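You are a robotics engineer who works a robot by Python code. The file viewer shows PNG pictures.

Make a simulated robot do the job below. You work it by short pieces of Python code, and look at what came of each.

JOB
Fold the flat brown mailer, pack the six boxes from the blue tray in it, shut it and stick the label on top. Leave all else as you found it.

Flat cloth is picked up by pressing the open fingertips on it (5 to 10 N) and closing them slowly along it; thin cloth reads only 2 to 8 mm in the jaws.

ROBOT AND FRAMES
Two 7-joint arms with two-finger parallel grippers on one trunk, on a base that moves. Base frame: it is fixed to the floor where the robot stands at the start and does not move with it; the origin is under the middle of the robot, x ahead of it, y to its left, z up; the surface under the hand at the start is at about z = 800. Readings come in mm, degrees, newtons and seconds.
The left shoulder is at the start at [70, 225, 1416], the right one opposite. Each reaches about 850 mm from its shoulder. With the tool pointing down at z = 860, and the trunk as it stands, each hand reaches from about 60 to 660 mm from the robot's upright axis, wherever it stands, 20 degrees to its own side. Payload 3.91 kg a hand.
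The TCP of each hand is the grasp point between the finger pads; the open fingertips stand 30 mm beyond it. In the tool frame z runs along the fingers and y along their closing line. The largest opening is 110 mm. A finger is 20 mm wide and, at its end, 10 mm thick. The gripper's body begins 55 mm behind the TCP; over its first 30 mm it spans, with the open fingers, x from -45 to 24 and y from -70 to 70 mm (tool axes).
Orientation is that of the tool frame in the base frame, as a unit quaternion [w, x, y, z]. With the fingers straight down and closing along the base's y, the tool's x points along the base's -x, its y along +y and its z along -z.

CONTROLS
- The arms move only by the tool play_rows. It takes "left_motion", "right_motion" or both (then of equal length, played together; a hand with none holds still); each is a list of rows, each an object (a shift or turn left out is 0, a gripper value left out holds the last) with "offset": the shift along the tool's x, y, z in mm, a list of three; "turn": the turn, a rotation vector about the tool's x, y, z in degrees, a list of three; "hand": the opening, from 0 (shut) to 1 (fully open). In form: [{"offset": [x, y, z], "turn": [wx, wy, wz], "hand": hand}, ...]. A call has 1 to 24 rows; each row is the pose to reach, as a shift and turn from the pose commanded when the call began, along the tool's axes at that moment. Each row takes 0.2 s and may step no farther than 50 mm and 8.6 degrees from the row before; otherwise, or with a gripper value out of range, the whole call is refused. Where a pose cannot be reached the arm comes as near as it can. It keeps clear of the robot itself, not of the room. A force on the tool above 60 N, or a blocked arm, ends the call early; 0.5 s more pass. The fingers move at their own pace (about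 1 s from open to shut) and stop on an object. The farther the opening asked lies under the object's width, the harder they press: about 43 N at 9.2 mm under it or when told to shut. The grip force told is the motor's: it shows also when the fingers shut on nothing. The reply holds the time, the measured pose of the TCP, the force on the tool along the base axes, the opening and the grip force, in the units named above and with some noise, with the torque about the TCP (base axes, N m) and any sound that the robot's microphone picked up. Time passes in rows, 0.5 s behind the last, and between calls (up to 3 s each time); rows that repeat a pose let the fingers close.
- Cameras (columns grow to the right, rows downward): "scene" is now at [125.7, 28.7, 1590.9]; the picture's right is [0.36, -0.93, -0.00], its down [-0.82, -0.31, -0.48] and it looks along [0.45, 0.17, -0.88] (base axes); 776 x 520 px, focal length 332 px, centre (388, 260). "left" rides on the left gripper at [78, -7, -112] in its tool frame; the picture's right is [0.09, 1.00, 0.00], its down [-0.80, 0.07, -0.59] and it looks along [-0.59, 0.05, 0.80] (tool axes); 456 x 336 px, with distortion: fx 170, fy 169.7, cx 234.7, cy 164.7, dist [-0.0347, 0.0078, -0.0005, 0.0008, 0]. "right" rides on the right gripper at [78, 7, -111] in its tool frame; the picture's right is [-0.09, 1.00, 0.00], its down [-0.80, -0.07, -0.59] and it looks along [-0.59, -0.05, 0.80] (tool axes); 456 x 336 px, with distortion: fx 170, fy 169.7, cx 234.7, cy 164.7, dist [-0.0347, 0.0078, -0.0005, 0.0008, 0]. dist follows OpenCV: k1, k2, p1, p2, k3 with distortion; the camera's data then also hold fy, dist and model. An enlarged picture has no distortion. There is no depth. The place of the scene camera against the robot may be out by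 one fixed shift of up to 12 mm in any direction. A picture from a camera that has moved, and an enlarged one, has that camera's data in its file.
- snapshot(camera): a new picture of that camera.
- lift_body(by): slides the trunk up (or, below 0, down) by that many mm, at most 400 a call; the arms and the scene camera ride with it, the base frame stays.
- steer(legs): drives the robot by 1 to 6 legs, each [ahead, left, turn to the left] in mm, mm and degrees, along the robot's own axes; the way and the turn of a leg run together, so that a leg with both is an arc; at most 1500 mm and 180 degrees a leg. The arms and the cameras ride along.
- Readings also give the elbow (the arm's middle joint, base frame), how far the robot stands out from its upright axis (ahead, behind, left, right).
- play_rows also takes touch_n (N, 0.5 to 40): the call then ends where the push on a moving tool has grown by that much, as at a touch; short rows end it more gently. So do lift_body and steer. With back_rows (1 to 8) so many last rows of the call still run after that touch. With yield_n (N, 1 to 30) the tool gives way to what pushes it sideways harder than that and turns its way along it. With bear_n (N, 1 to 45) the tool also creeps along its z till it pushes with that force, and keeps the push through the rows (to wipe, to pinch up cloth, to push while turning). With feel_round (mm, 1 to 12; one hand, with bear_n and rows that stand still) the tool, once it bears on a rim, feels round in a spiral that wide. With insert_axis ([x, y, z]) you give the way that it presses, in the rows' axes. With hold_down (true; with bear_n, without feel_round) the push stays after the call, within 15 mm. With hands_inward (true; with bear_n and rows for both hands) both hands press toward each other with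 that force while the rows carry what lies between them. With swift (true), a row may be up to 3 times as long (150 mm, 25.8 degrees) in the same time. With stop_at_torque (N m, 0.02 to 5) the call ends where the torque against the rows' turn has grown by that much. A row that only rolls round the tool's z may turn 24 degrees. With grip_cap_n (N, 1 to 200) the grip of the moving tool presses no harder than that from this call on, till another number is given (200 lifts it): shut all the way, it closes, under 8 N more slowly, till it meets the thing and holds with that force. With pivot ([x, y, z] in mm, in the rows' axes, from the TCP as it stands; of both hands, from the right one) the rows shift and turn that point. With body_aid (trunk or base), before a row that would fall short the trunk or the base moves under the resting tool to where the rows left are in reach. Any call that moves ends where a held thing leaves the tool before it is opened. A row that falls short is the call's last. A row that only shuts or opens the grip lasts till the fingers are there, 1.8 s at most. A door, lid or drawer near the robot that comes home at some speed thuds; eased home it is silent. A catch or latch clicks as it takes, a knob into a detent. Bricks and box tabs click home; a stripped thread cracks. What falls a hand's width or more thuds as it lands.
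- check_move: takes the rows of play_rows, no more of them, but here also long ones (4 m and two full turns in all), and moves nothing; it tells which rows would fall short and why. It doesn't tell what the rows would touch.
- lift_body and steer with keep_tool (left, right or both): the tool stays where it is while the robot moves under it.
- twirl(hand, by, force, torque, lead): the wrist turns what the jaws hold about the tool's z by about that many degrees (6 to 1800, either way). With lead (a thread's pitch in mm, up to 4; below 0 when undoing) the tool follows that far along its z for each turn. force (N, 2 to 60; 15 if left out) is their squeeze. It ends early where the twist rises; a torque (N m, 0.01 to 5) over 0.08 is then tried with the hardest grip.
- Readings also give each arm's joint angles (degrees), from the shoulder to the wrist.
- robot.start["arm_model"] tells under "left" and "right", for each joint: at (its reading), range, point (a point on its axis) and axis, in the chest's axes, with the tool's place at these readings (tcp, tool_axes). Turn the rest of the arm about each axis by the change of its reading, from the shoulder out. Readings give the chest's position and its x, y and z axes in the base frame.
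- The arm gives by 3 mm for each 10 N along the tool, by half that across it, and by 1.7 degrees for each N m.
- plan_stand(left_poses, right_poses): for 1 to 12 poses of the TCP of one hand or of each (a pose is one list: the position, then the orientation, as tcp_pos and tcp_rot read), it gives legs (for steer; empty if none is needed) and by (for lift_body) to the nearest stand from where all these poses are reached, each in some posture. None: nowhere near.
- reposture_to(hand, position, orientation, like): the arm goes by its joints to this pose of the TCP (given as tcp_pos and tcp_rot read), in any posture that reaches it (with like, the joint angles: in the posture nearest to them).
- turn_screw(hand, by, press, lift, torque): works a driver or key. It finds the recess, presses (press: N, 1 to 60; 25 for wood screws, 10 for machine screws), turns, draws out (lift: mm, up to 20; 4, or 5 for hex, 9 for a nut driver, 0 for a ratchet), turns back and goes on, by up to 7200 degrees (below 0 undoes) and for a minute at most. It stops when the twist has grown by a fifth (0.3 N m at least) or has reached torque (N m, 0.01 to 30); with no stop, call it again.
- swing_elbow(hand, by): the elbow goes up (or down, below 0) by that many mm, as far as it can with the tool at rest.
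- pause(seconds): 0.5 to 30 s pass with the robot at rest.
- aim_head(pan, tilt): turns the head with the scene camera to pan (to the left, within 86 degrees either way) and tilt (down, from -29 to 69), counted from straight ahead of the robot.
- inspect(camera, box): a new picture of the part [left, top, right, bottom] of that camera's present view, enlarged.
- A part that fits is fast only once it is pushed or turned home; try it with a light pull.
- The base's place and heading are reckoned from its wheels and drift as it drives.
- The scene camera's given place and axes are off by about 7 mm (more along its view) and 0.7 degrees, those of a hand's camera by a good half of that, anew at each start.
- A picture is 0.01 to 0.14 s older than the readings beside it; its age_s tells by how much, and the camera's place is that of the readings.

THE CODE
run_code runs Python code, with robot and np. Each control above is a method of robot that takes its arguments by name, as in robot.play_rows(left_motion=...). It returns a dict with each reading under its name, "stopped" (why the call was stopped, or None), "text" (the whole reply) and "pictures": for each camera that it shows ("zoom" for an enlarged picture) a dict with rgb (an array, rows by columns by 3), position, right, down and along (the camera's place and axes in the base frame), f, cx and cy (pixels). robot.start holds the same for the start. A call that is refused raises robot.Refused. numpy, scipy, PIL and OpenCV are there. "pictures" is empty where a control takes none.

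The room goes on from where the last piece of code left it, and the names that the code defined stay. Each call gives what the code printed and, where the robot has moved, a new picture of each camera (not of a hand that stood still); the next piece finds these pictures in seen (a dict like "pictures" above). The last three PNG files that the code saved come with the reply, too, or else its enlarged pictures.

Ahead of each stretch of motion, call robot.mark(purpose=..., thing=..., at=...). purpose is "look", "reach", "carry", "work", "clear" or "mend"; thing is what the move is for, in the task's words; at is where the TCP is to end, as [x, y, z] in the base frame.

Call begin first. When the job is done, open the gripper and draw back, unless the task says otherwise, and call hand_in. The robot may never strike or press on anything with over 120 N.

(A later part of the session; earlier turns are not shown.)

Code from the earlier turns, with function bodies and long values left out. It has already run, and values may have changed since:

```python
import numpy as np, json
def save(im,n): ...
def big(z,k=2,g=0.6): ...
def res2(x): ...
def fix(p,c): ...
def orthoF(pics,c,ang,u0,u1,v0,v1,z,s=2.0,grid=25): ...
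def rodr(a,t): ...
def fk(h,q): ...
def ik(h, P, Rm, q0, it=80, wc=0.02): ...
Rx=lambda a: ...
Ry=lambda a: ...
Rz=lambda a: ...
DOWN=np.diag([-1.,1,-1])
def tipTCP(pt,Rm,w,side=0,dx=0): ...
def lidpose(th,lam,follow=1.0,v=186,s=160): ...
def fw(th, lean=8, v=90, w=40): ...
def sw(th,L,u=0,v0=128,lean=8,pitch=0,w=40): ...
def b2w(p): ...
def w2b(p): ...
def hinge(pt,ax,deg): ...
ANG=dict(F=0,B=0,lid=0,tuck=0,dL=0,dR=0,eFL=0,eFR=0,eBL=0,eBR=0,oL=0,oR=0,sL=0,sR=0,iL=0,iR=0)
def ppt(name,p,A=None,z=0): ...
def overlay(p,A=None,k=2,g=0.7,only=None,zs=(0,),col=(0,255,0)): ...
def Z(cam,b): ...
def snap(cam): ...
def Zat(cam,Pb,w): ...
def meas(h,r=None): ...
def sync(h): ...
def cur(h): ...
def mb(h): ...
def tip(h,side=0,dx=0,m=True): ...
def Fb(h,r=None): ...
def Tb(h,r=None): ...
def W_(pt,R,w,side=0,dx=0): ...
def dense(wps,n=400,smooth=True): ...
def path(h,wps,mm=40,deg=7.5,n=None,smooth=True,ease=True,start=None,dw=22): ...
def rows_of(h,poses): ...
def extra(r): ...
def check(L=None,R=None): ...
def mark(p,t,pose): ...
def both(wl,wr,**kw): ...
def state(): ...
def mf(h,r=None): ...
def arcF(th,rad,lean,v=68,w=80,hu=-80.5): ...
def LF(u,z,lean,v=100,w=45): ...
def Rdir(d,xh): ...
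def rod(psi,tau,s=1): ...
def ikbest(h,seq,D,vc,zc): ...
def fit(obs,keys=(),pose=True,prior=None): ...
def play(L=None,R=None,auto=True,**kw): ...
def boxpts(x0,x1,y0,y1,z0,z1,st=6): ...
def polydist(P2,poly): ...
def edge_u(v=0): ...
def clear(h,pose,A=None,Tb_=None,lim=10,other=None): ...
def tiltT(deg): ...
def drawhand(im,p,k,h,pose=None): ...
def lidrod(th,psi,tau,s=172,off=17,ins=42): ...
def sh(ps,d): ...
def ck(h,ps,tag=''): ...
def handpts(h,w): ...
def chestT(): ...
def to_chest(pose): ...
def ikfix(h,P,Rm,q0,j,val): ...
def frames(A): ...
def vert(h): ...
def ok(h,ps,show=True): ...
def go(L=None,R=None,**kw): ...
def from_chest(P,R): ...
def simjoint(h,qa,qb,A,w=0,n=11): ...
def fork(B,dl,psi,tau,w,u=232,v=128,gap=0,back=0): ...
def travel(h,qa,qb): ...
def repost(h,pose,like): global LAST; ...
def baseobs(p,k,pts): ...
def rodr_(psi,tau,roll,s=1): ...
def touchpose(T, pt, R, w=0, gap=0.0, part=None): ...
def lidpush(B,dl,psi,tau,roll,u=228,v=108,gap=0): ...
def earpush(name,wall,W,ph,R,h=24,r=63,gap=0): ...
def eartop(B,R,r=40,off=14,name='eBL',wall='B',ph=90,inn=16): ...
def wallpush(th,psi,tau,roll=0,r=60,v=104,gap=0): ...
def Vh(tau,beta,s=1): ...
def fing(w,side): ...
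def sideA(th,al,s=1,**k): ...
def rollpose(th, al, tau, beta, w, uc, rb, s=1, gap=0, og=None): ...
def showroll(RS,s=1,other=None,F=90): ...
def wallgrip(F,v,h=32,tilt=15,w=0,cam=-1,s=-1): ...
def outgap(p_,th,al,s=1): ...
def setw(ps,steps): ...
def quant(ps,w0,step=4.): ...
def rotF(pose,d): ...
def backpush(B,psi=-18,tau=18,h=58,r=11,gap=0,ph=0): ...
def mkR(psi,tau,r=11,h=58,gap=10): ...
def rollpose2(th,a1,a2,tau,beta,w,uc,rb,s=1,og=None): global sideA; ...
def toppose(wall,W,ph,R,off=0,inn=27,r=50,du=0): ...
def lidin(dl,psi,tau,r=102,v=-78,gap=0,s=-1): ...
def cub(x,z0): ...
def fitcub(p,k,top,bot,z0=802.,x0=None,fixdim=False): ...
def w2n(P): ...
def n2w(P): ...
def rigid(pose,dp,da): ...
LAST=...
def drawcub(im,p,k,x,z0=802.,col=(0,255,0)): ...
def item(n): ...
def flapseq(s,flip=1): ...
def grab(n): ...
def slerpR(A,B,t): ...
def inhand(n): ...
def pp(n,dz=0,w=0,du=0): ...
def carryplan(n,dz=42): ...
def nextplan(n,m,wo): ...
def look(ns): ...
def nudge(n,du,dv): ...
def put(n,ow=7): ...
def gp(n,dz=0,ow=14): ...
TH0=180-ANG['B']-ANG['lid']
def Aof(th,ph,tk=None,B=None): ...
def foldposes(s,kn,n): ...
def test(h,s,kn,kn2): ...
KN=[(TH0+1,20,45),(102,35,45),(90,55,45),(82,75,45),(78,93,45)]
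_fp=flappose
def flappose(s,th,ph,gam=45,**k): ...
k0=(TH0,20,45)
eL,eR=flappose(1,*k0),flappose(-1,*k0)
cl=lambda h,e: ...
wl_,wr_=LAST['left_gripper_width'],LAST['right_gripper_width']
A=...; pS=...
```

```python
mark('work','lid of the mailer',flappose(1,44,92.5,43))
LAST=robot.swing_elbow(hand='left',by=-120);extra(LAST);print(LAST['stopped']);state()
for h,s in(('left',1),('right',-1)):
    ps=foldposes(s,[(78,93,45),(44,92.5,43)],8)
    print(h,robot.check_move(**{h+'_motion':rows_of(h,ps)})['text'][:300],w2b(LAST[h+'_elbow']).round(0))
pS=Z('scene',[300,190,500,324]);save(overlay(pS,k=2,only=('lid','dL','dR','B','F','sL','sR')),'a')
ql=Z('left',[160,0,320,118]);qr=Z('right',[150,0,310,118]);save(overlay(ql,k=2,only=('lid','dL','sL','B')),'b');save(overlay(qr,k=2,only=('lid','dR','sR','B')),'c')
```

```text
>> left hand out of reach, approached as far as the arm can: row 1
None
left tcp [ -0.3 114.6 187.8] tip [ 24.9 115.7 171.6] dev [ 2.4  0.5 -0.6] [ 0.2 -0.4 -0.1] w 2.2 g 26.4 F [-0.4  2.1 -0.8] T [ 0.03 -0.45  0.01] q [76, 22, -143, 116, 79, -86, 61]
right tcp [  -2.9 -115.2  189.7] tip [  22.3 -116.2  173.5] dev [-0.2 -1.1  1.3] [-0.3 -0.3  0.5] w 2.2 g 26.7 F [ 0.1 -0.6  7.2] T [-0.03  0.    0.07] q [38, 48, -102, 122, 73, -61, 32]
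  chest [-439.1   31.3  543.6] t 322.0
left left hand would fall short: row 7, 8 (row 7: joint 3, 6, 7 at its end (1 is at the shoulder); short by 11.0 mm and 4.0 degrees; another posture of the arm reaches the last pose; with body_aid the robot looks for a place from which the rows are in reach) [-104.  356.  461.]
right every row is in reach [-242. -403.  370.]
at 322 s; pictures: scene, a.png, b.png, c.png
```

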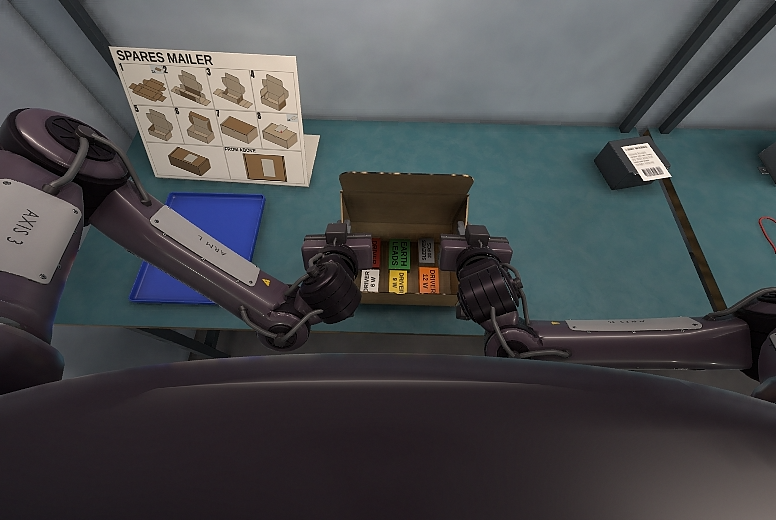

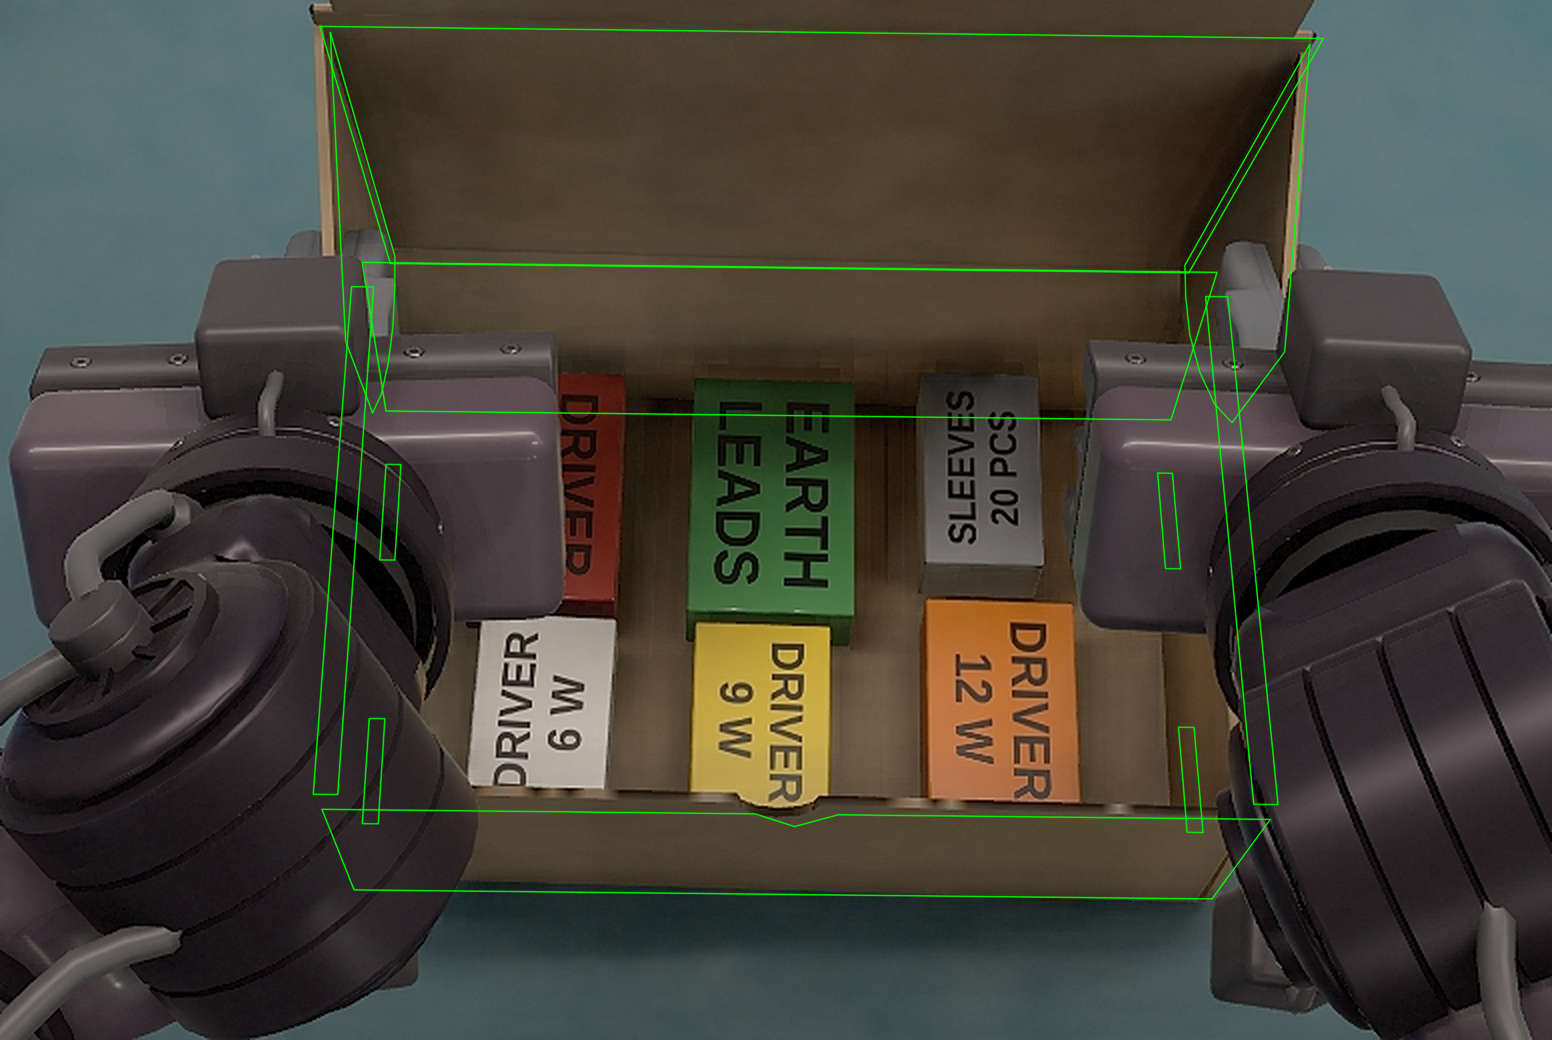

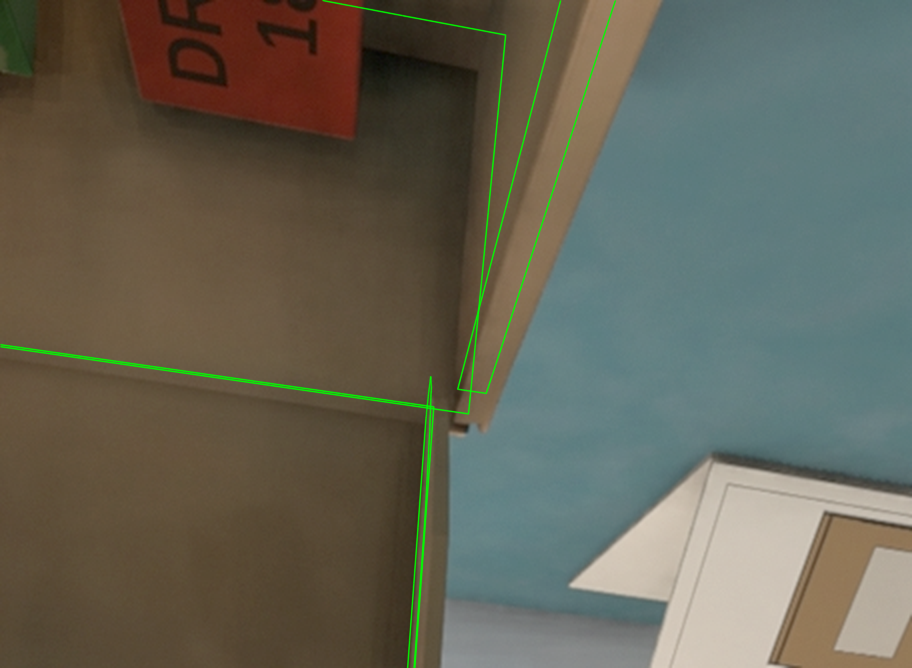

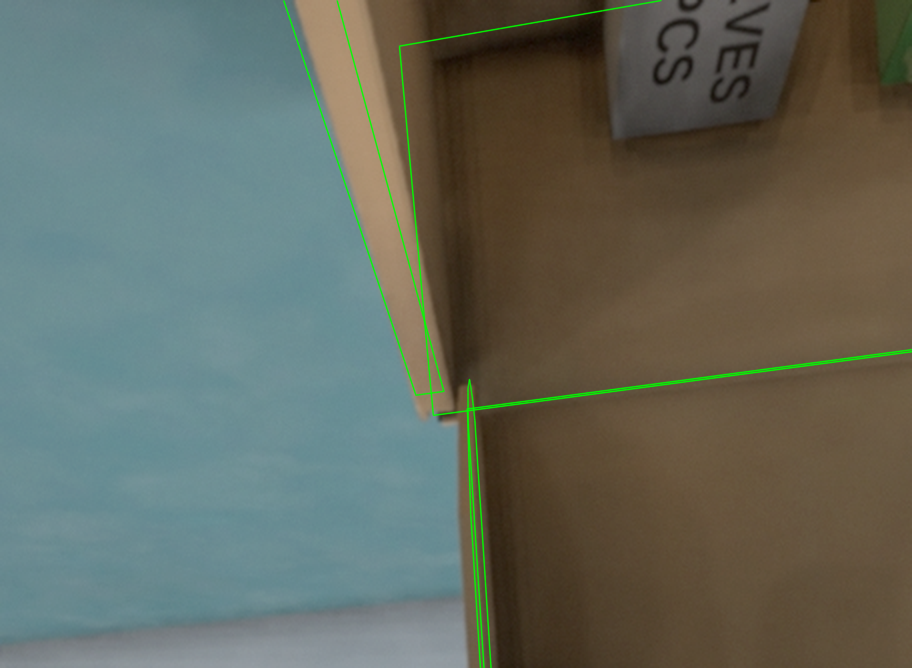

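```python
fit(baseobs(pS,2,[((779,807),'F',(-149,0)),((316,16),'lid',(319.5,117.5,-1.5)),((1314,37),'lid',(319.5,-117.5,-1.5))])+baseobs(ql,2,[((466,428),'B',(160,125.7)),((477,71),'base',(80,119.5,0))])+baseobs(qr,2,[((440,420),'B',(160,-125.7)),((436,61),'base',(80,-119.5,0))]),keys=('lid',))
TH=180-ANG['B']-ANG['lid'];TH_=TH;TH=3.0
print(TH_);state()
HG=ppt('B',(160,0,-1.5))[0];print(HG)
def turn(pose,d,w=None):
    M=Ry(-d);return (HG+M@(pose[0]-HG),M@pose[1],pose[2] if w is None else w)
print(turn((np.array([HG[0],0,180.]),DOWN,0),10)[0])
for d in(22,24,26,28,30):
    print(d,TH_-d,ok('left',[turn(cur('left'),x) for x in np.linspace(3,d,7)],show=False))
```

```text
shift [ 5.8  2.6 -1. ] {'lid': np.float64(18.6)} res [0.1, -0.3, -0.3, -0.6, 0.3, 0.6, 0.5, 0.5, 0.0, -0.8, 0.0, 0.5, -0.3, 0.1]
76.18011161054838
left tcp [ -8.1 111.9 187.8] tip [ 17.2 113.4 171.6] dev [ 2.4  0.6 -0.6] [ 0.2 -0.4 -0.1] w 2.2 g 26.4 F [-0.4  2.1 -0.8] T [ 0.04 -0.45  0.01] q [76, 22, -143, 116, 79, -86, 61]
right tcp [  -6.7 -117.9  189.7] tip [  18.5 -118.5  173.5] dev [-0.2 -1.1  1.3] [-0.3 -0.3  0.5] w 2.2 g 26.7 F [ 0.1 -0.6  7.2] T [-0.03  0.    0.07] q [38, 48, -102, 122, 73, -61, 32]
  chest [-445.4   21.1  543.6] t 322.0
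[88.02623966  0.         76.72824423]
[ 70.09328747   0.         178.43106998]
22 54.18011161054838 True
24 52.18011161054838 True
26 50.18011161054838 True
28 48.18011161054838 False
30 46.18011161054838 False
at 322 s; pictures: scene
```

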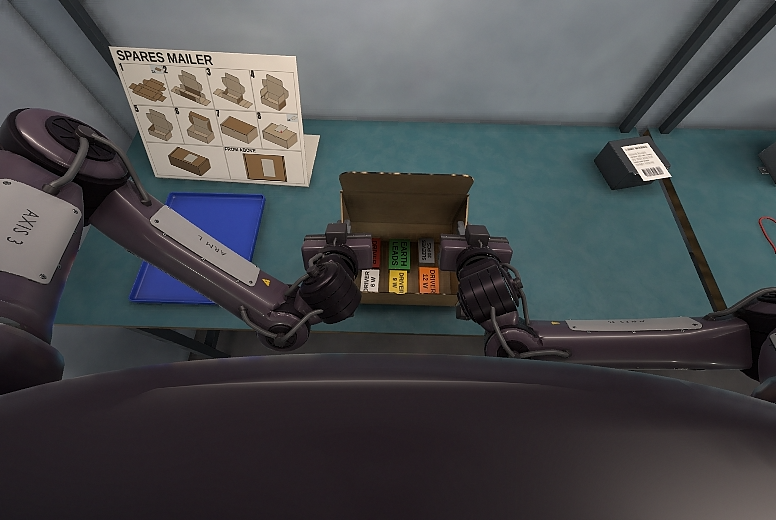

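```python
cL,cR=cur('left'),cur('right')
fs=np.cumsum([.5,1,1,1,1,1,.5])/6
L=[turn((cL[0]+np.array([0,1.5,0])*min(1,3*f),cL[1],0),25*f) for f in fs]
R=[turn((cR[0]+np.array([0,2.0,1.5])*min(1,3*f),cR[1],0),25*f) for f in fs]
mark('work','lid of the mailer',L[-1]);go(L,R,auto=False)
ANG.update(Aof(TH_-25,93))
pS=Z('scene',[300,190,500,324]);save(overlay(pS,k=2,only=('lid','tuck','B','F','sL','sR')),'a')
ql=Z('left',[130,0,350,162]);qr=Z('right',[120,0,340,162]);save(big(ql,2,.6),'b');save(big(qr,2,.6),'c')
```

```text
>> left joints allow a turn about the tool's z of: [130.0, 0.0] | right joints allow a turn about the tool's z of: [150.0, -200.0]
left tcp [-49.  111.2 139.6] tip [-19.3 112.8 135.7] dev [-0.6 -1.7  3.3] [ 0.2 -0.6  0.3] w 2.2 g 26.0 F [-1.9  3.1  2.9] T [-0.05 -0.13  0.16] q [73, 7, -147, 106, -24, -113, 172]
right tcp [ -45.8 -116.3  141.4] tip [ -16.1 -117.   137.5] dev [-0.3 -1.6  2. ] [ 0.1 -0.6 -0.1] w 2.2 g 26.7 F [-0.1 -2.4  1.5] T [ 0.05 -0.33 -0.14] q [9, 37, -89, 102, 84, -16, 27]
  chest [-444.9   19.3  543.3] t 324.0
at 324 s; pictures: scene, right, left, a.png, b.png, c.png
```

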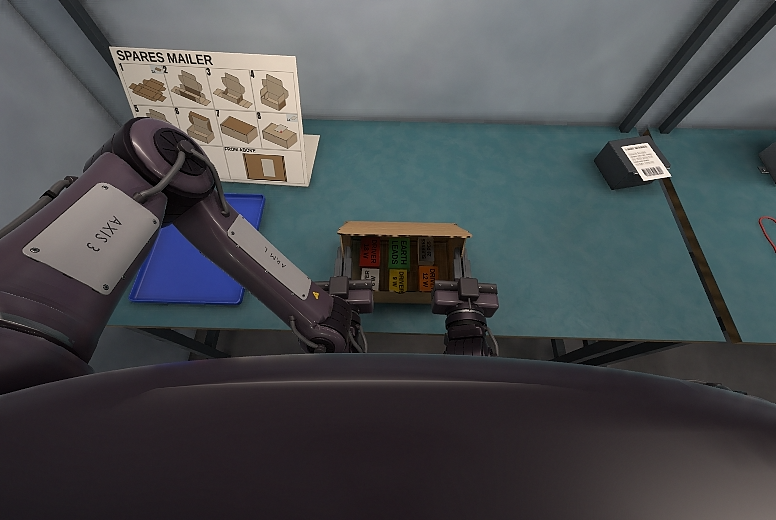

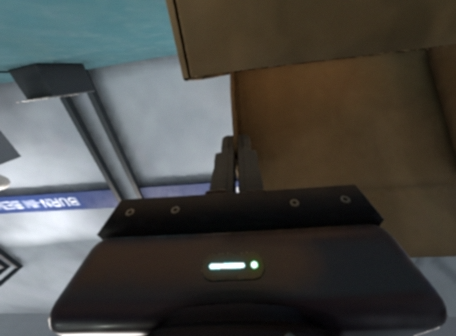

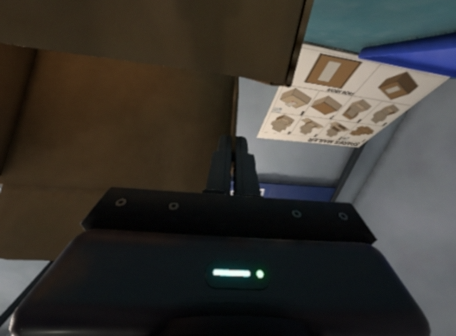

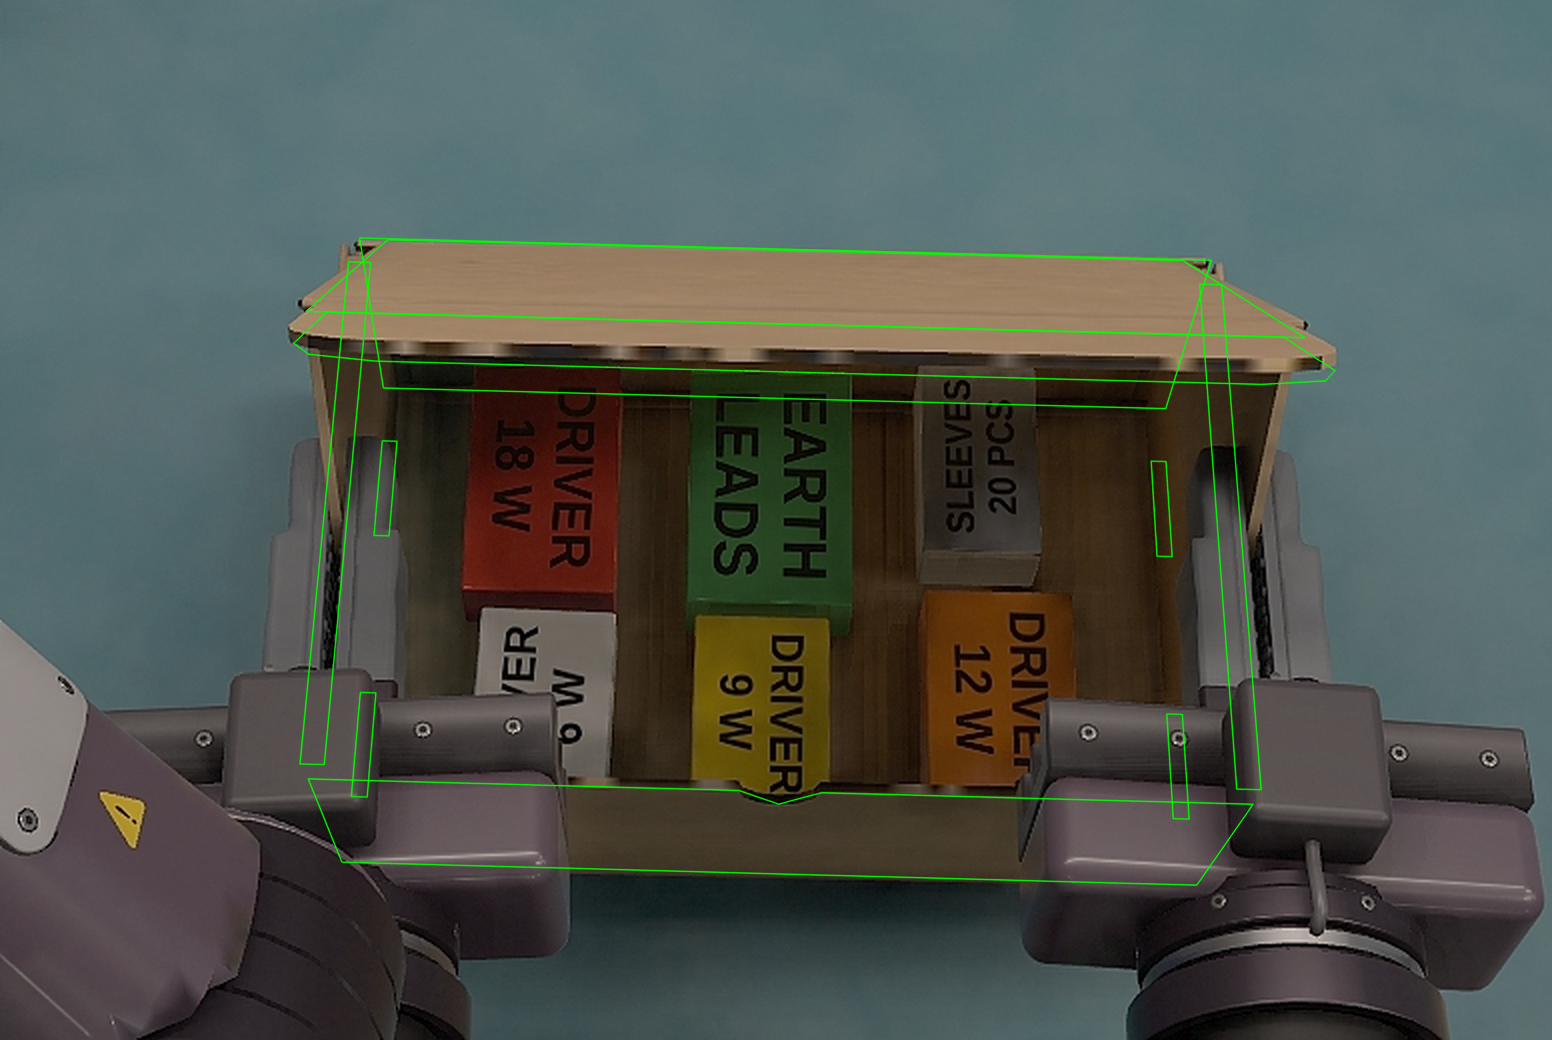

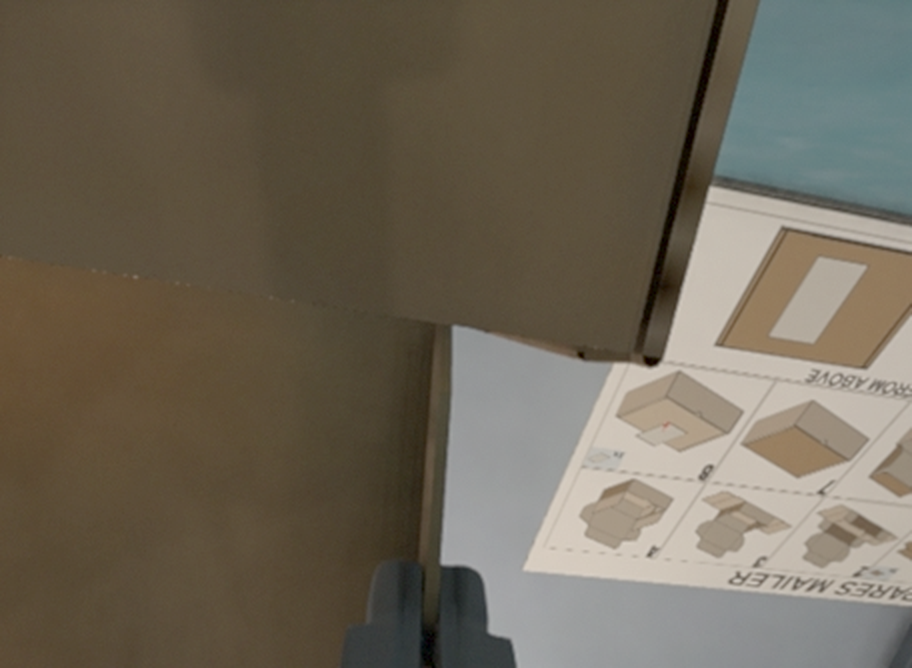

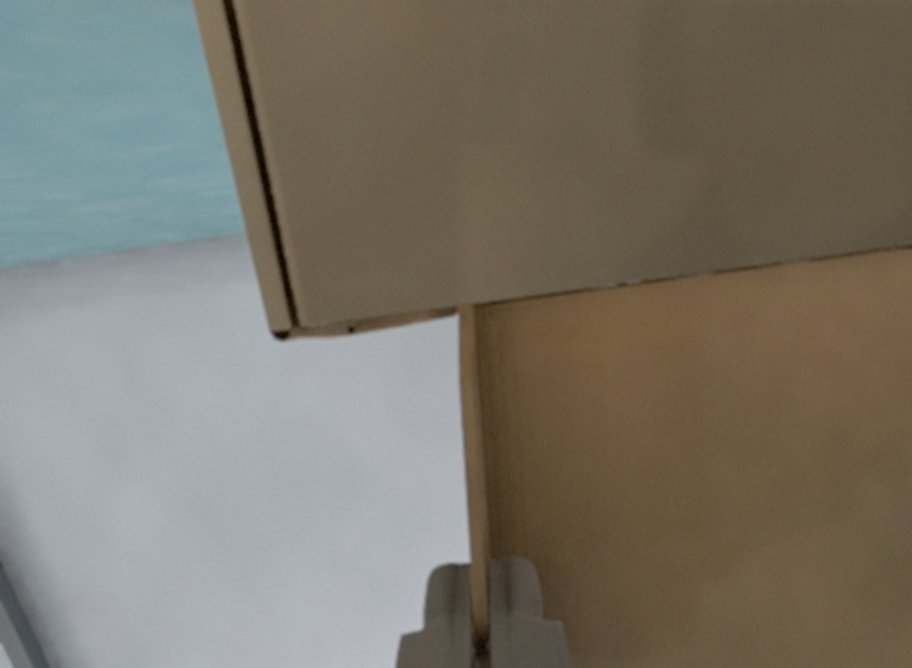

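```python
fit(baseobs(pS,2,[((779,804),'F',(-149,0)),((301,303),'lid',(319.5,117.5,-1.5)),((1305,325),'lid',(319.5,-117.5,-1.5)),((357,244),'B',(160,125.7,-1.5)),((1210,263),'B',(160,-125.7,-1.5))]),keys=('lid',))
TH1=180-ANG['B']-ANG['lid'];print(TH1);HG=ppt('B',(160,0,-1.5))[0]
def tuckpose(th,ft,pitch,dc,v=-28,gap=0,yaw=-20,w=0):
    T=frames(Aof(th,90,ft))['tuck'];R=Rz(yaw)@Vh(90,90-pitch);n=-T[:3,2]
    c=T[:3,:3]@np.array([319.5+dc,v,-3.])+T[:3,3]
    cs=np.array([[x,y,0] for x in(-9,9) for y in(-9,9)],float);d=-((cs@R.T)@n).min()
    return W_(c+n*(d+gap),R,w)
TH2=44
Rend=turn(cur('right'),TH1-TH2)
cL=cur('left');t0=tip('left',m=False)
wl=[W_(t0+[-22,3,6],Vh(90,74),20),W_(t0+[-56,3,26],Vh(90,60),20),W_(np.array([-118,70,215.]),Rz(-10)@Vh(90,38),0),W_(np.array([-98,10,262.]),Rz(-18)@Vh(90,25),0),tuckpose(TH2,0,68,42,gap=14)]
Lout=quant(path('left',wl,mm=36,deg=7,start=(cL[0],cL[1],20)),20)
arc=[tuckpose(TH2,f,np.interp(f,[0,100],[68,45]),np.interp(f,[0,60,95],[42,44,51])) for f in np.r_[0,5,np.arange(15,96,10),100]]
print(len(Lout),ok('left',Lout),ok('left',Lout+arc),ok('right',[Rend]))
for i,p_ in enumerate(Lout):print(i,(p_[0]+30*p_[1][:,2]).round(0),p_[2],clear('left',p_,A=Aof(TH1 if i<3 else TH2,90,0),lim=14,other=Rend))
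for f,p_ in zip(np.r_[0,5,np.arange(15,96,10),100],arc):print(f,(p_[0]+30*p_[1][:,2]).round(0),clear('left',p_,A=Aof(TH2,90,f),lim=10,other=Rend),'|R',clear('right',(Rend[0],Rend[1],3),A=Aof(TH2,90,f),lim=8))
```

```text
shift [-1.8  0.4  0.2] {'lid': np.float64(42.7)} res [-0.2, 1.8, 0.6, -0.1, 0.1, 0.1, -0.0, -1.0, -0.4, -0.9]
52.11083740258557
13 True True True
0 [-25. 116. 134.] 20 f+/dL:6 f-/dL:10 hands:112
1 [-41. 117. 139.] 20 f+/dL:8 f-/dL:9 hands:118
2 [-58. 117. 148.] 20 hands:119
3 [-73. 117. 158.] 20 hands:123
4 [-88. 111. 173.] 14.4426863141447 hands:130
5 [-103.   97.  188.] 9.00210258231317 hands:137
6 [-114.   81.  205.] 9.00210258231317 hands:135
7 [-118.   63.  223.] 0.0 hands:132
8 [-113.   40.  246.] 0.0 hands:130
9 [-101.   15.  261.] 0.0 hands:129
10 [-79.  -7. 257.] 0.0 hands:116
11 [-52. -22. 244.] 0.0 f+/tuck:12 f-/tuck:10 hands:106
12 [-39. -28. 235.] 0.0 f-/tuck:13 hands:103
0 [-49. -28. 225.] f+/tuck:1 f-/tuck:-1 hands:90 |R f+/dR:1 f-/dR:-1
5 [-53. -28. 223.] f+/tuck:1 f-/tuck:-1 hands:86 |R f+/dR:1 f-/dR:-1
15 [-59. -28. 217.] f+/tuck:1 f-/tuck:-1 hands:78 |R f+/dR:1 f-/dR:-1
25 [-64. -28. 210.] f+/tuck:0 f-/tuck:-1 hands:70 |R f+/dR:1 f-/dR:-1
35 [-68. -28. 202.] f+/tuck:-0 f-/tuck:-1 hands:61 |R f+/dR:1 f-/dR:-1
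45 [-70. -28. 193.] f+/tuck:-1 f-/tuck:-0 hands:53 |R f+/dR:1 f-/dR:-1
55 [-71. -28. 185.] f+/tuck:-0 f-/tuck:0 hands:46 |R f+/dR:1 f-/dR:-1
65 [-71. -28. 176.] f+/tuck:-0 f-/tuck:1 hands:41 |R f+/dR:1 f-/dR:-1
75 [-69. -28. 167.] f+/tuck:-0 f-/tuck:1 hands:37 |R f+/dR:1 f-/dR:-1
85 [-66. -28. 158.] f+/tuck:-0 f-/tuck:2 hands:33 |R f+/dR:1 f-/dR:-1
95 [-62. -28. 151.] f+/tuck:-0 f-/tuck:2 hands:32 |R f+/tuck:3 f+/dR:1 f-/dR:-1
100 [-60. -28. 148.] f+/tuck:-0 f-/tuck:2 hands:33 |R f+/tuck:-0 f+/dR:1 f-/dR:-1
at 324 s; pictures: scene
```

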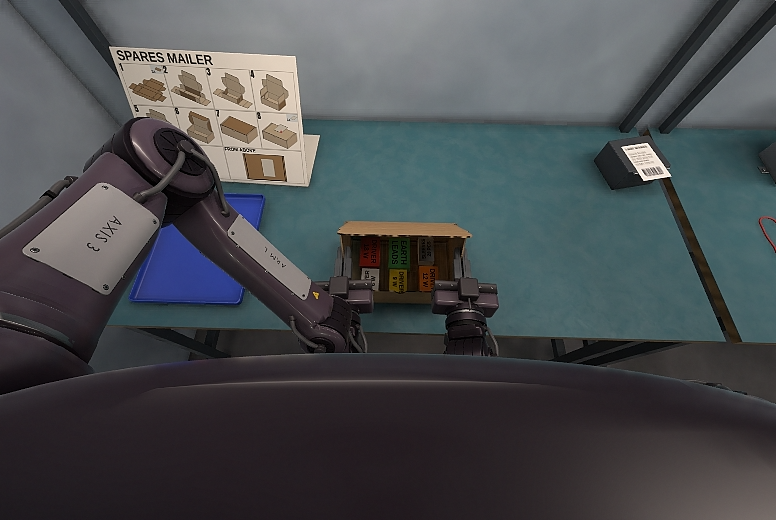

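```python
VT=-42
wl[3]=W_(np.array([-98,0,262.]),Rz(-18)@Vh(90,25),0);wl[4]=tuckpose(TH2,0,68,42,gap=14,v=VT)
Lout=[(cL[0],cL[1],20)]+quant(path('left',wl,mm=36,deg=7,start=(cL[0],cL[1],20)),20,step=9)
cR=cur('right');Rr_=[cR]*4+[turn(cR,(TH1-TH2)*f) for f in(.15,.4,.65,.88,1)]
mark('reach','tuck flap of the lid',wl[4]);go(Lout,Rr_,auto=False);sync('left')
ANG.update(Aof(TH2,90,0))
pS=Z('scene',[300,190,500,324]);save(overlay(pS,k=2,only=('lid','tuck','B','F','sL','sR')),'a')
save(overlay(snap('left'),k=2,only=('lid','tuck','F')),'b');save(overlay(snap('right'),k=2,only=('lid','tuck','dL','F')),'c')
```

```text
>> left joints allow a turn about the tool's z of: [0.0, -180.0] | right joints allow a turn about the tool's z of: [180.0, -200.0]
left tcp [-49.8 -40.7 263.1] tip [-39.2 -44.6 235.3] dev [-0.  -2.5  0.2] [-0.1 -0.1 -0.1] w 0.0 g 33.1 F [ 0.9 -0.1  0.4] T [-0.01 -0.02 -0.01] q [16, 3, -54, 117, 11, -106, 24]
right tcp [ -52.  -116.5  123.2] tip [ -22.1 -117.3  123.4] dev [-0.5 -1.5  3.1] [ 0.1 -0.4 -0.1] w 2.2 g 26.5 F [-0.8 -1.5  4.3] T [ 0.01 -0.31 -0.04] q [0, 31, -80, 91, 82, -1, 32]
  chest [-443.4   20.2  542.8] t 328.6
at 329 s; pictures: scene, right, left, a.png, b.png, c.png
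```

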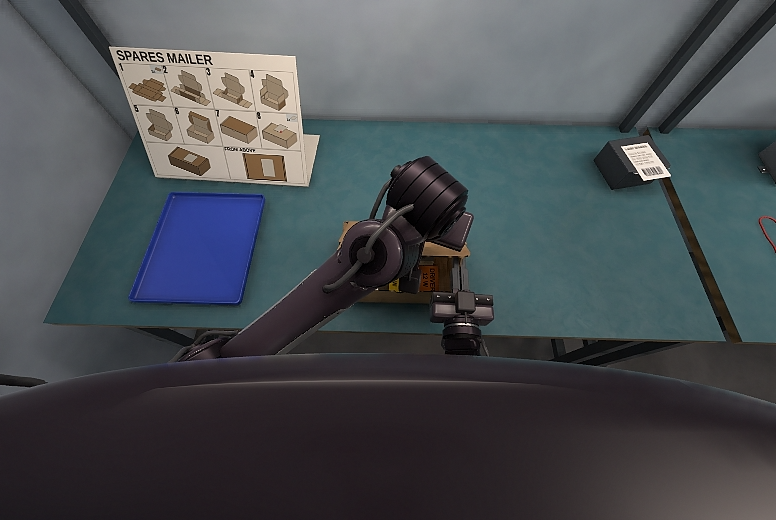

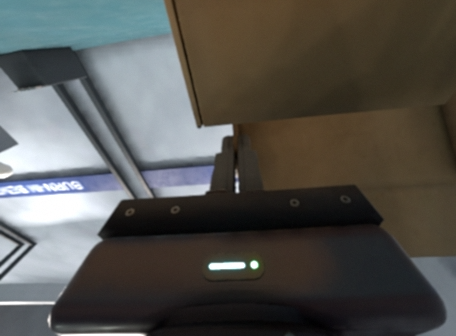

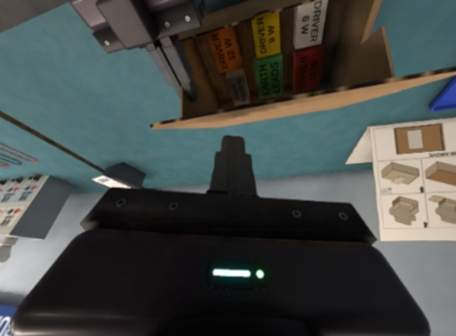

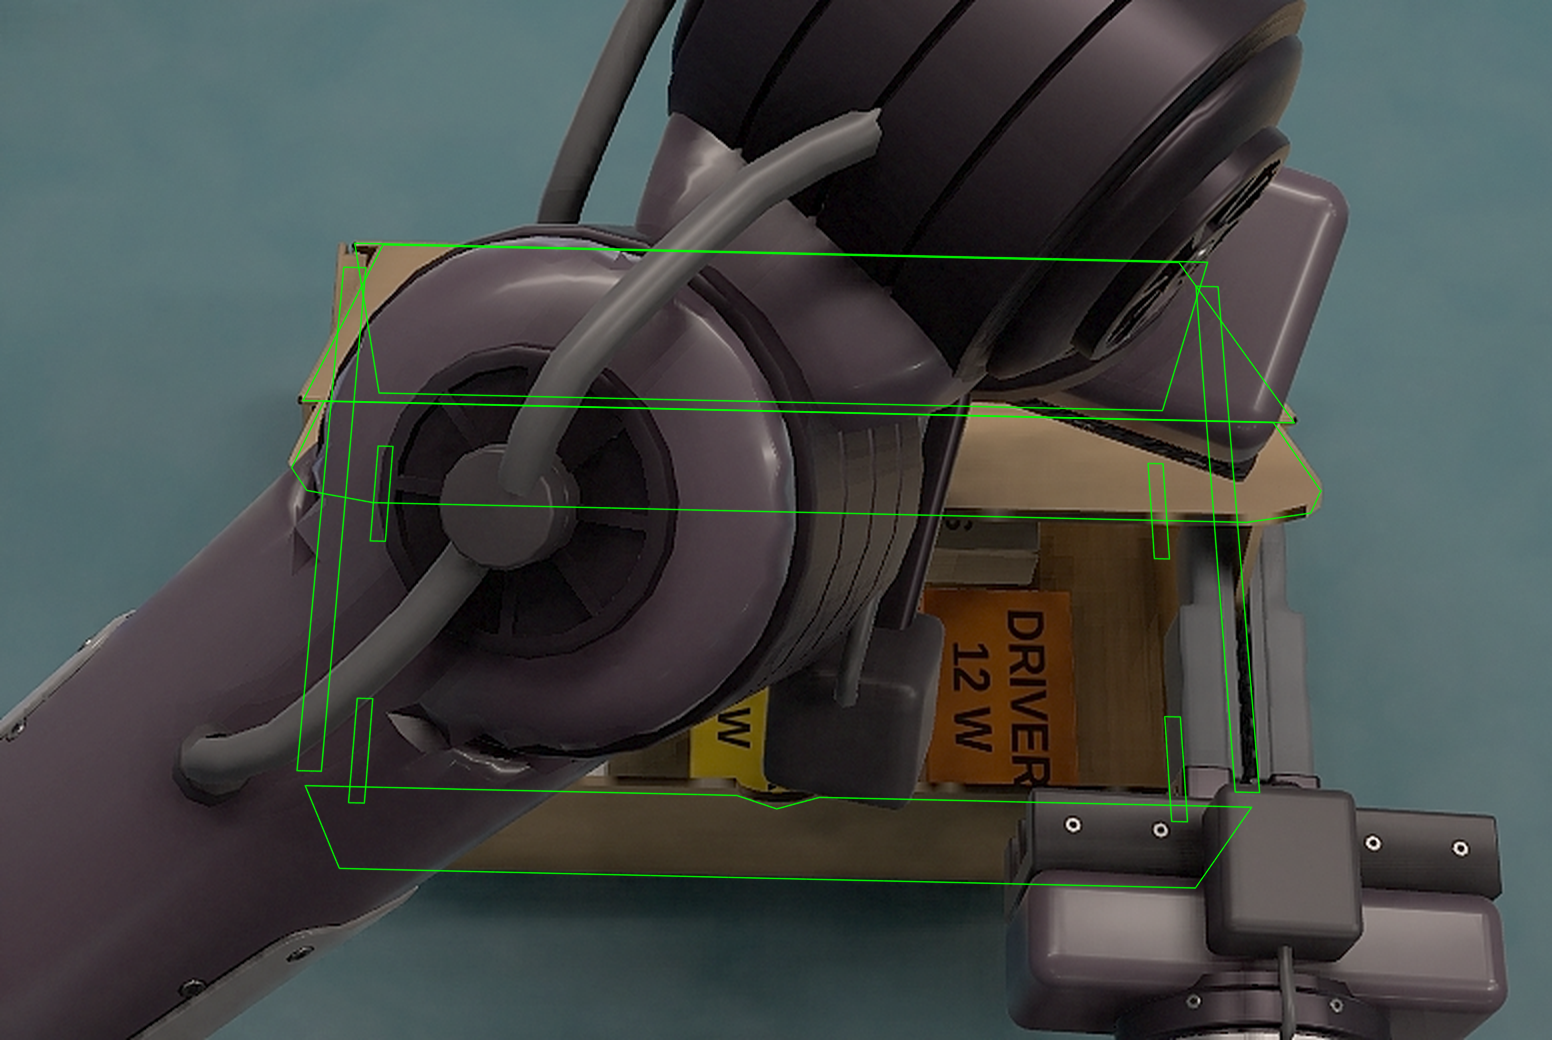

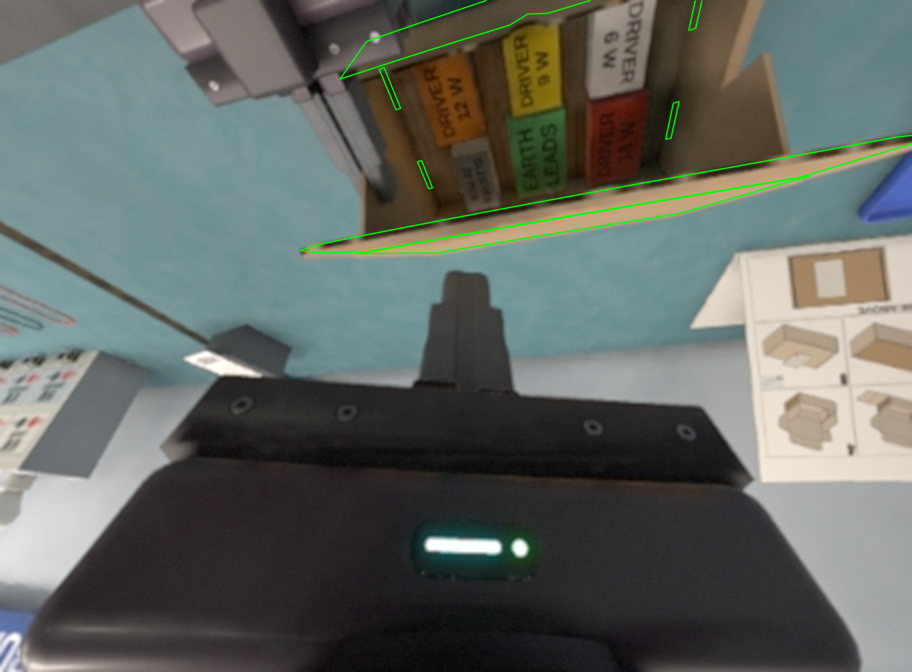

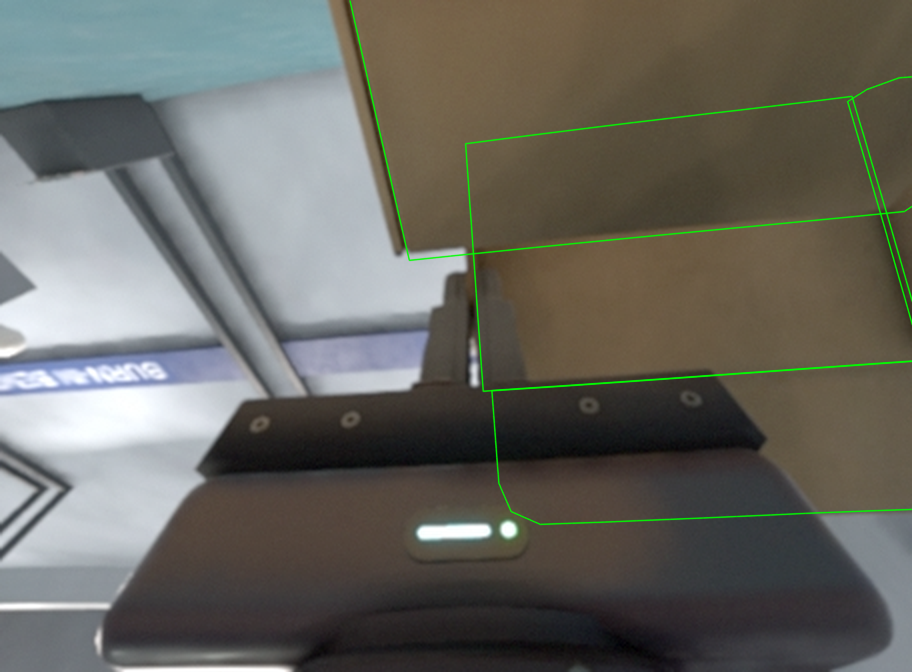

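```python
FT=np.r_[0,7,np.arange(16,90,9.5),93]
arc=[tuckpose(TH2,f,np.interp(f,[0,100],[68,45]),np.interp(f,[0,60,95],[43,45,51]),v=VT) for f in FT]
print([clear('left',p_,A=Aof(TH2,90,f),lim=.1,other=cur('right')) for f,p_ in zip(FT,arc)][-3:])
mark('work','tuck flap of the lid',arc[-1]);go(arc,auto=False)
ANG.update(Aof(TH2,90,90))
pS=Z('scene',[300,190,500,324]);save(overlay(pS,k=2,only=('lid','tuck','B','F','sL','sR')),'a')
ql=snap('left');qr=snap('right');save(overlay(ql,k=3,only=('lid','tuck','F')),'b');save(overlay(qr,k=3,only=('lid','tuck','F')),'c')
```

```text
['f+/tuck:-0 hands:30', 'f+/tuck:-0 hands:26', 'f+/tuck:-0 hands:24']
  >> left joints allow a turn about the tool's z of: [320.0, -200.0]
left tcp [-81.5 -33.3 177.9] tip [-62.  -40.4 156.2] dev [1.2 1.7 3.9] [-0.1 -0.3 -0. ] w 0.0 g 33.7 F [-0.8 -3.1  7. ] T [-0.05 -0.22 -0.01] q [46, 27, -102, 119, 21, -78, 64]
right tcp [ -52.2 -116.   120.2] tip [ -22.2 -116.8  120.2] dev [-0.6 -1.   0.1] [ 0.1  0.1 -0. ] w 2.2 g 26.8 F [-0.9 -0.7 -5.2] T [ 0.02 -0.22  0.07] q [0, 31, -80, 91, 82, -1, 32]
  chest [-443.4   20.2  542.7] t 331.4
at 331 s; pictures: scene, right, left, a.png, b.png, c.png
```

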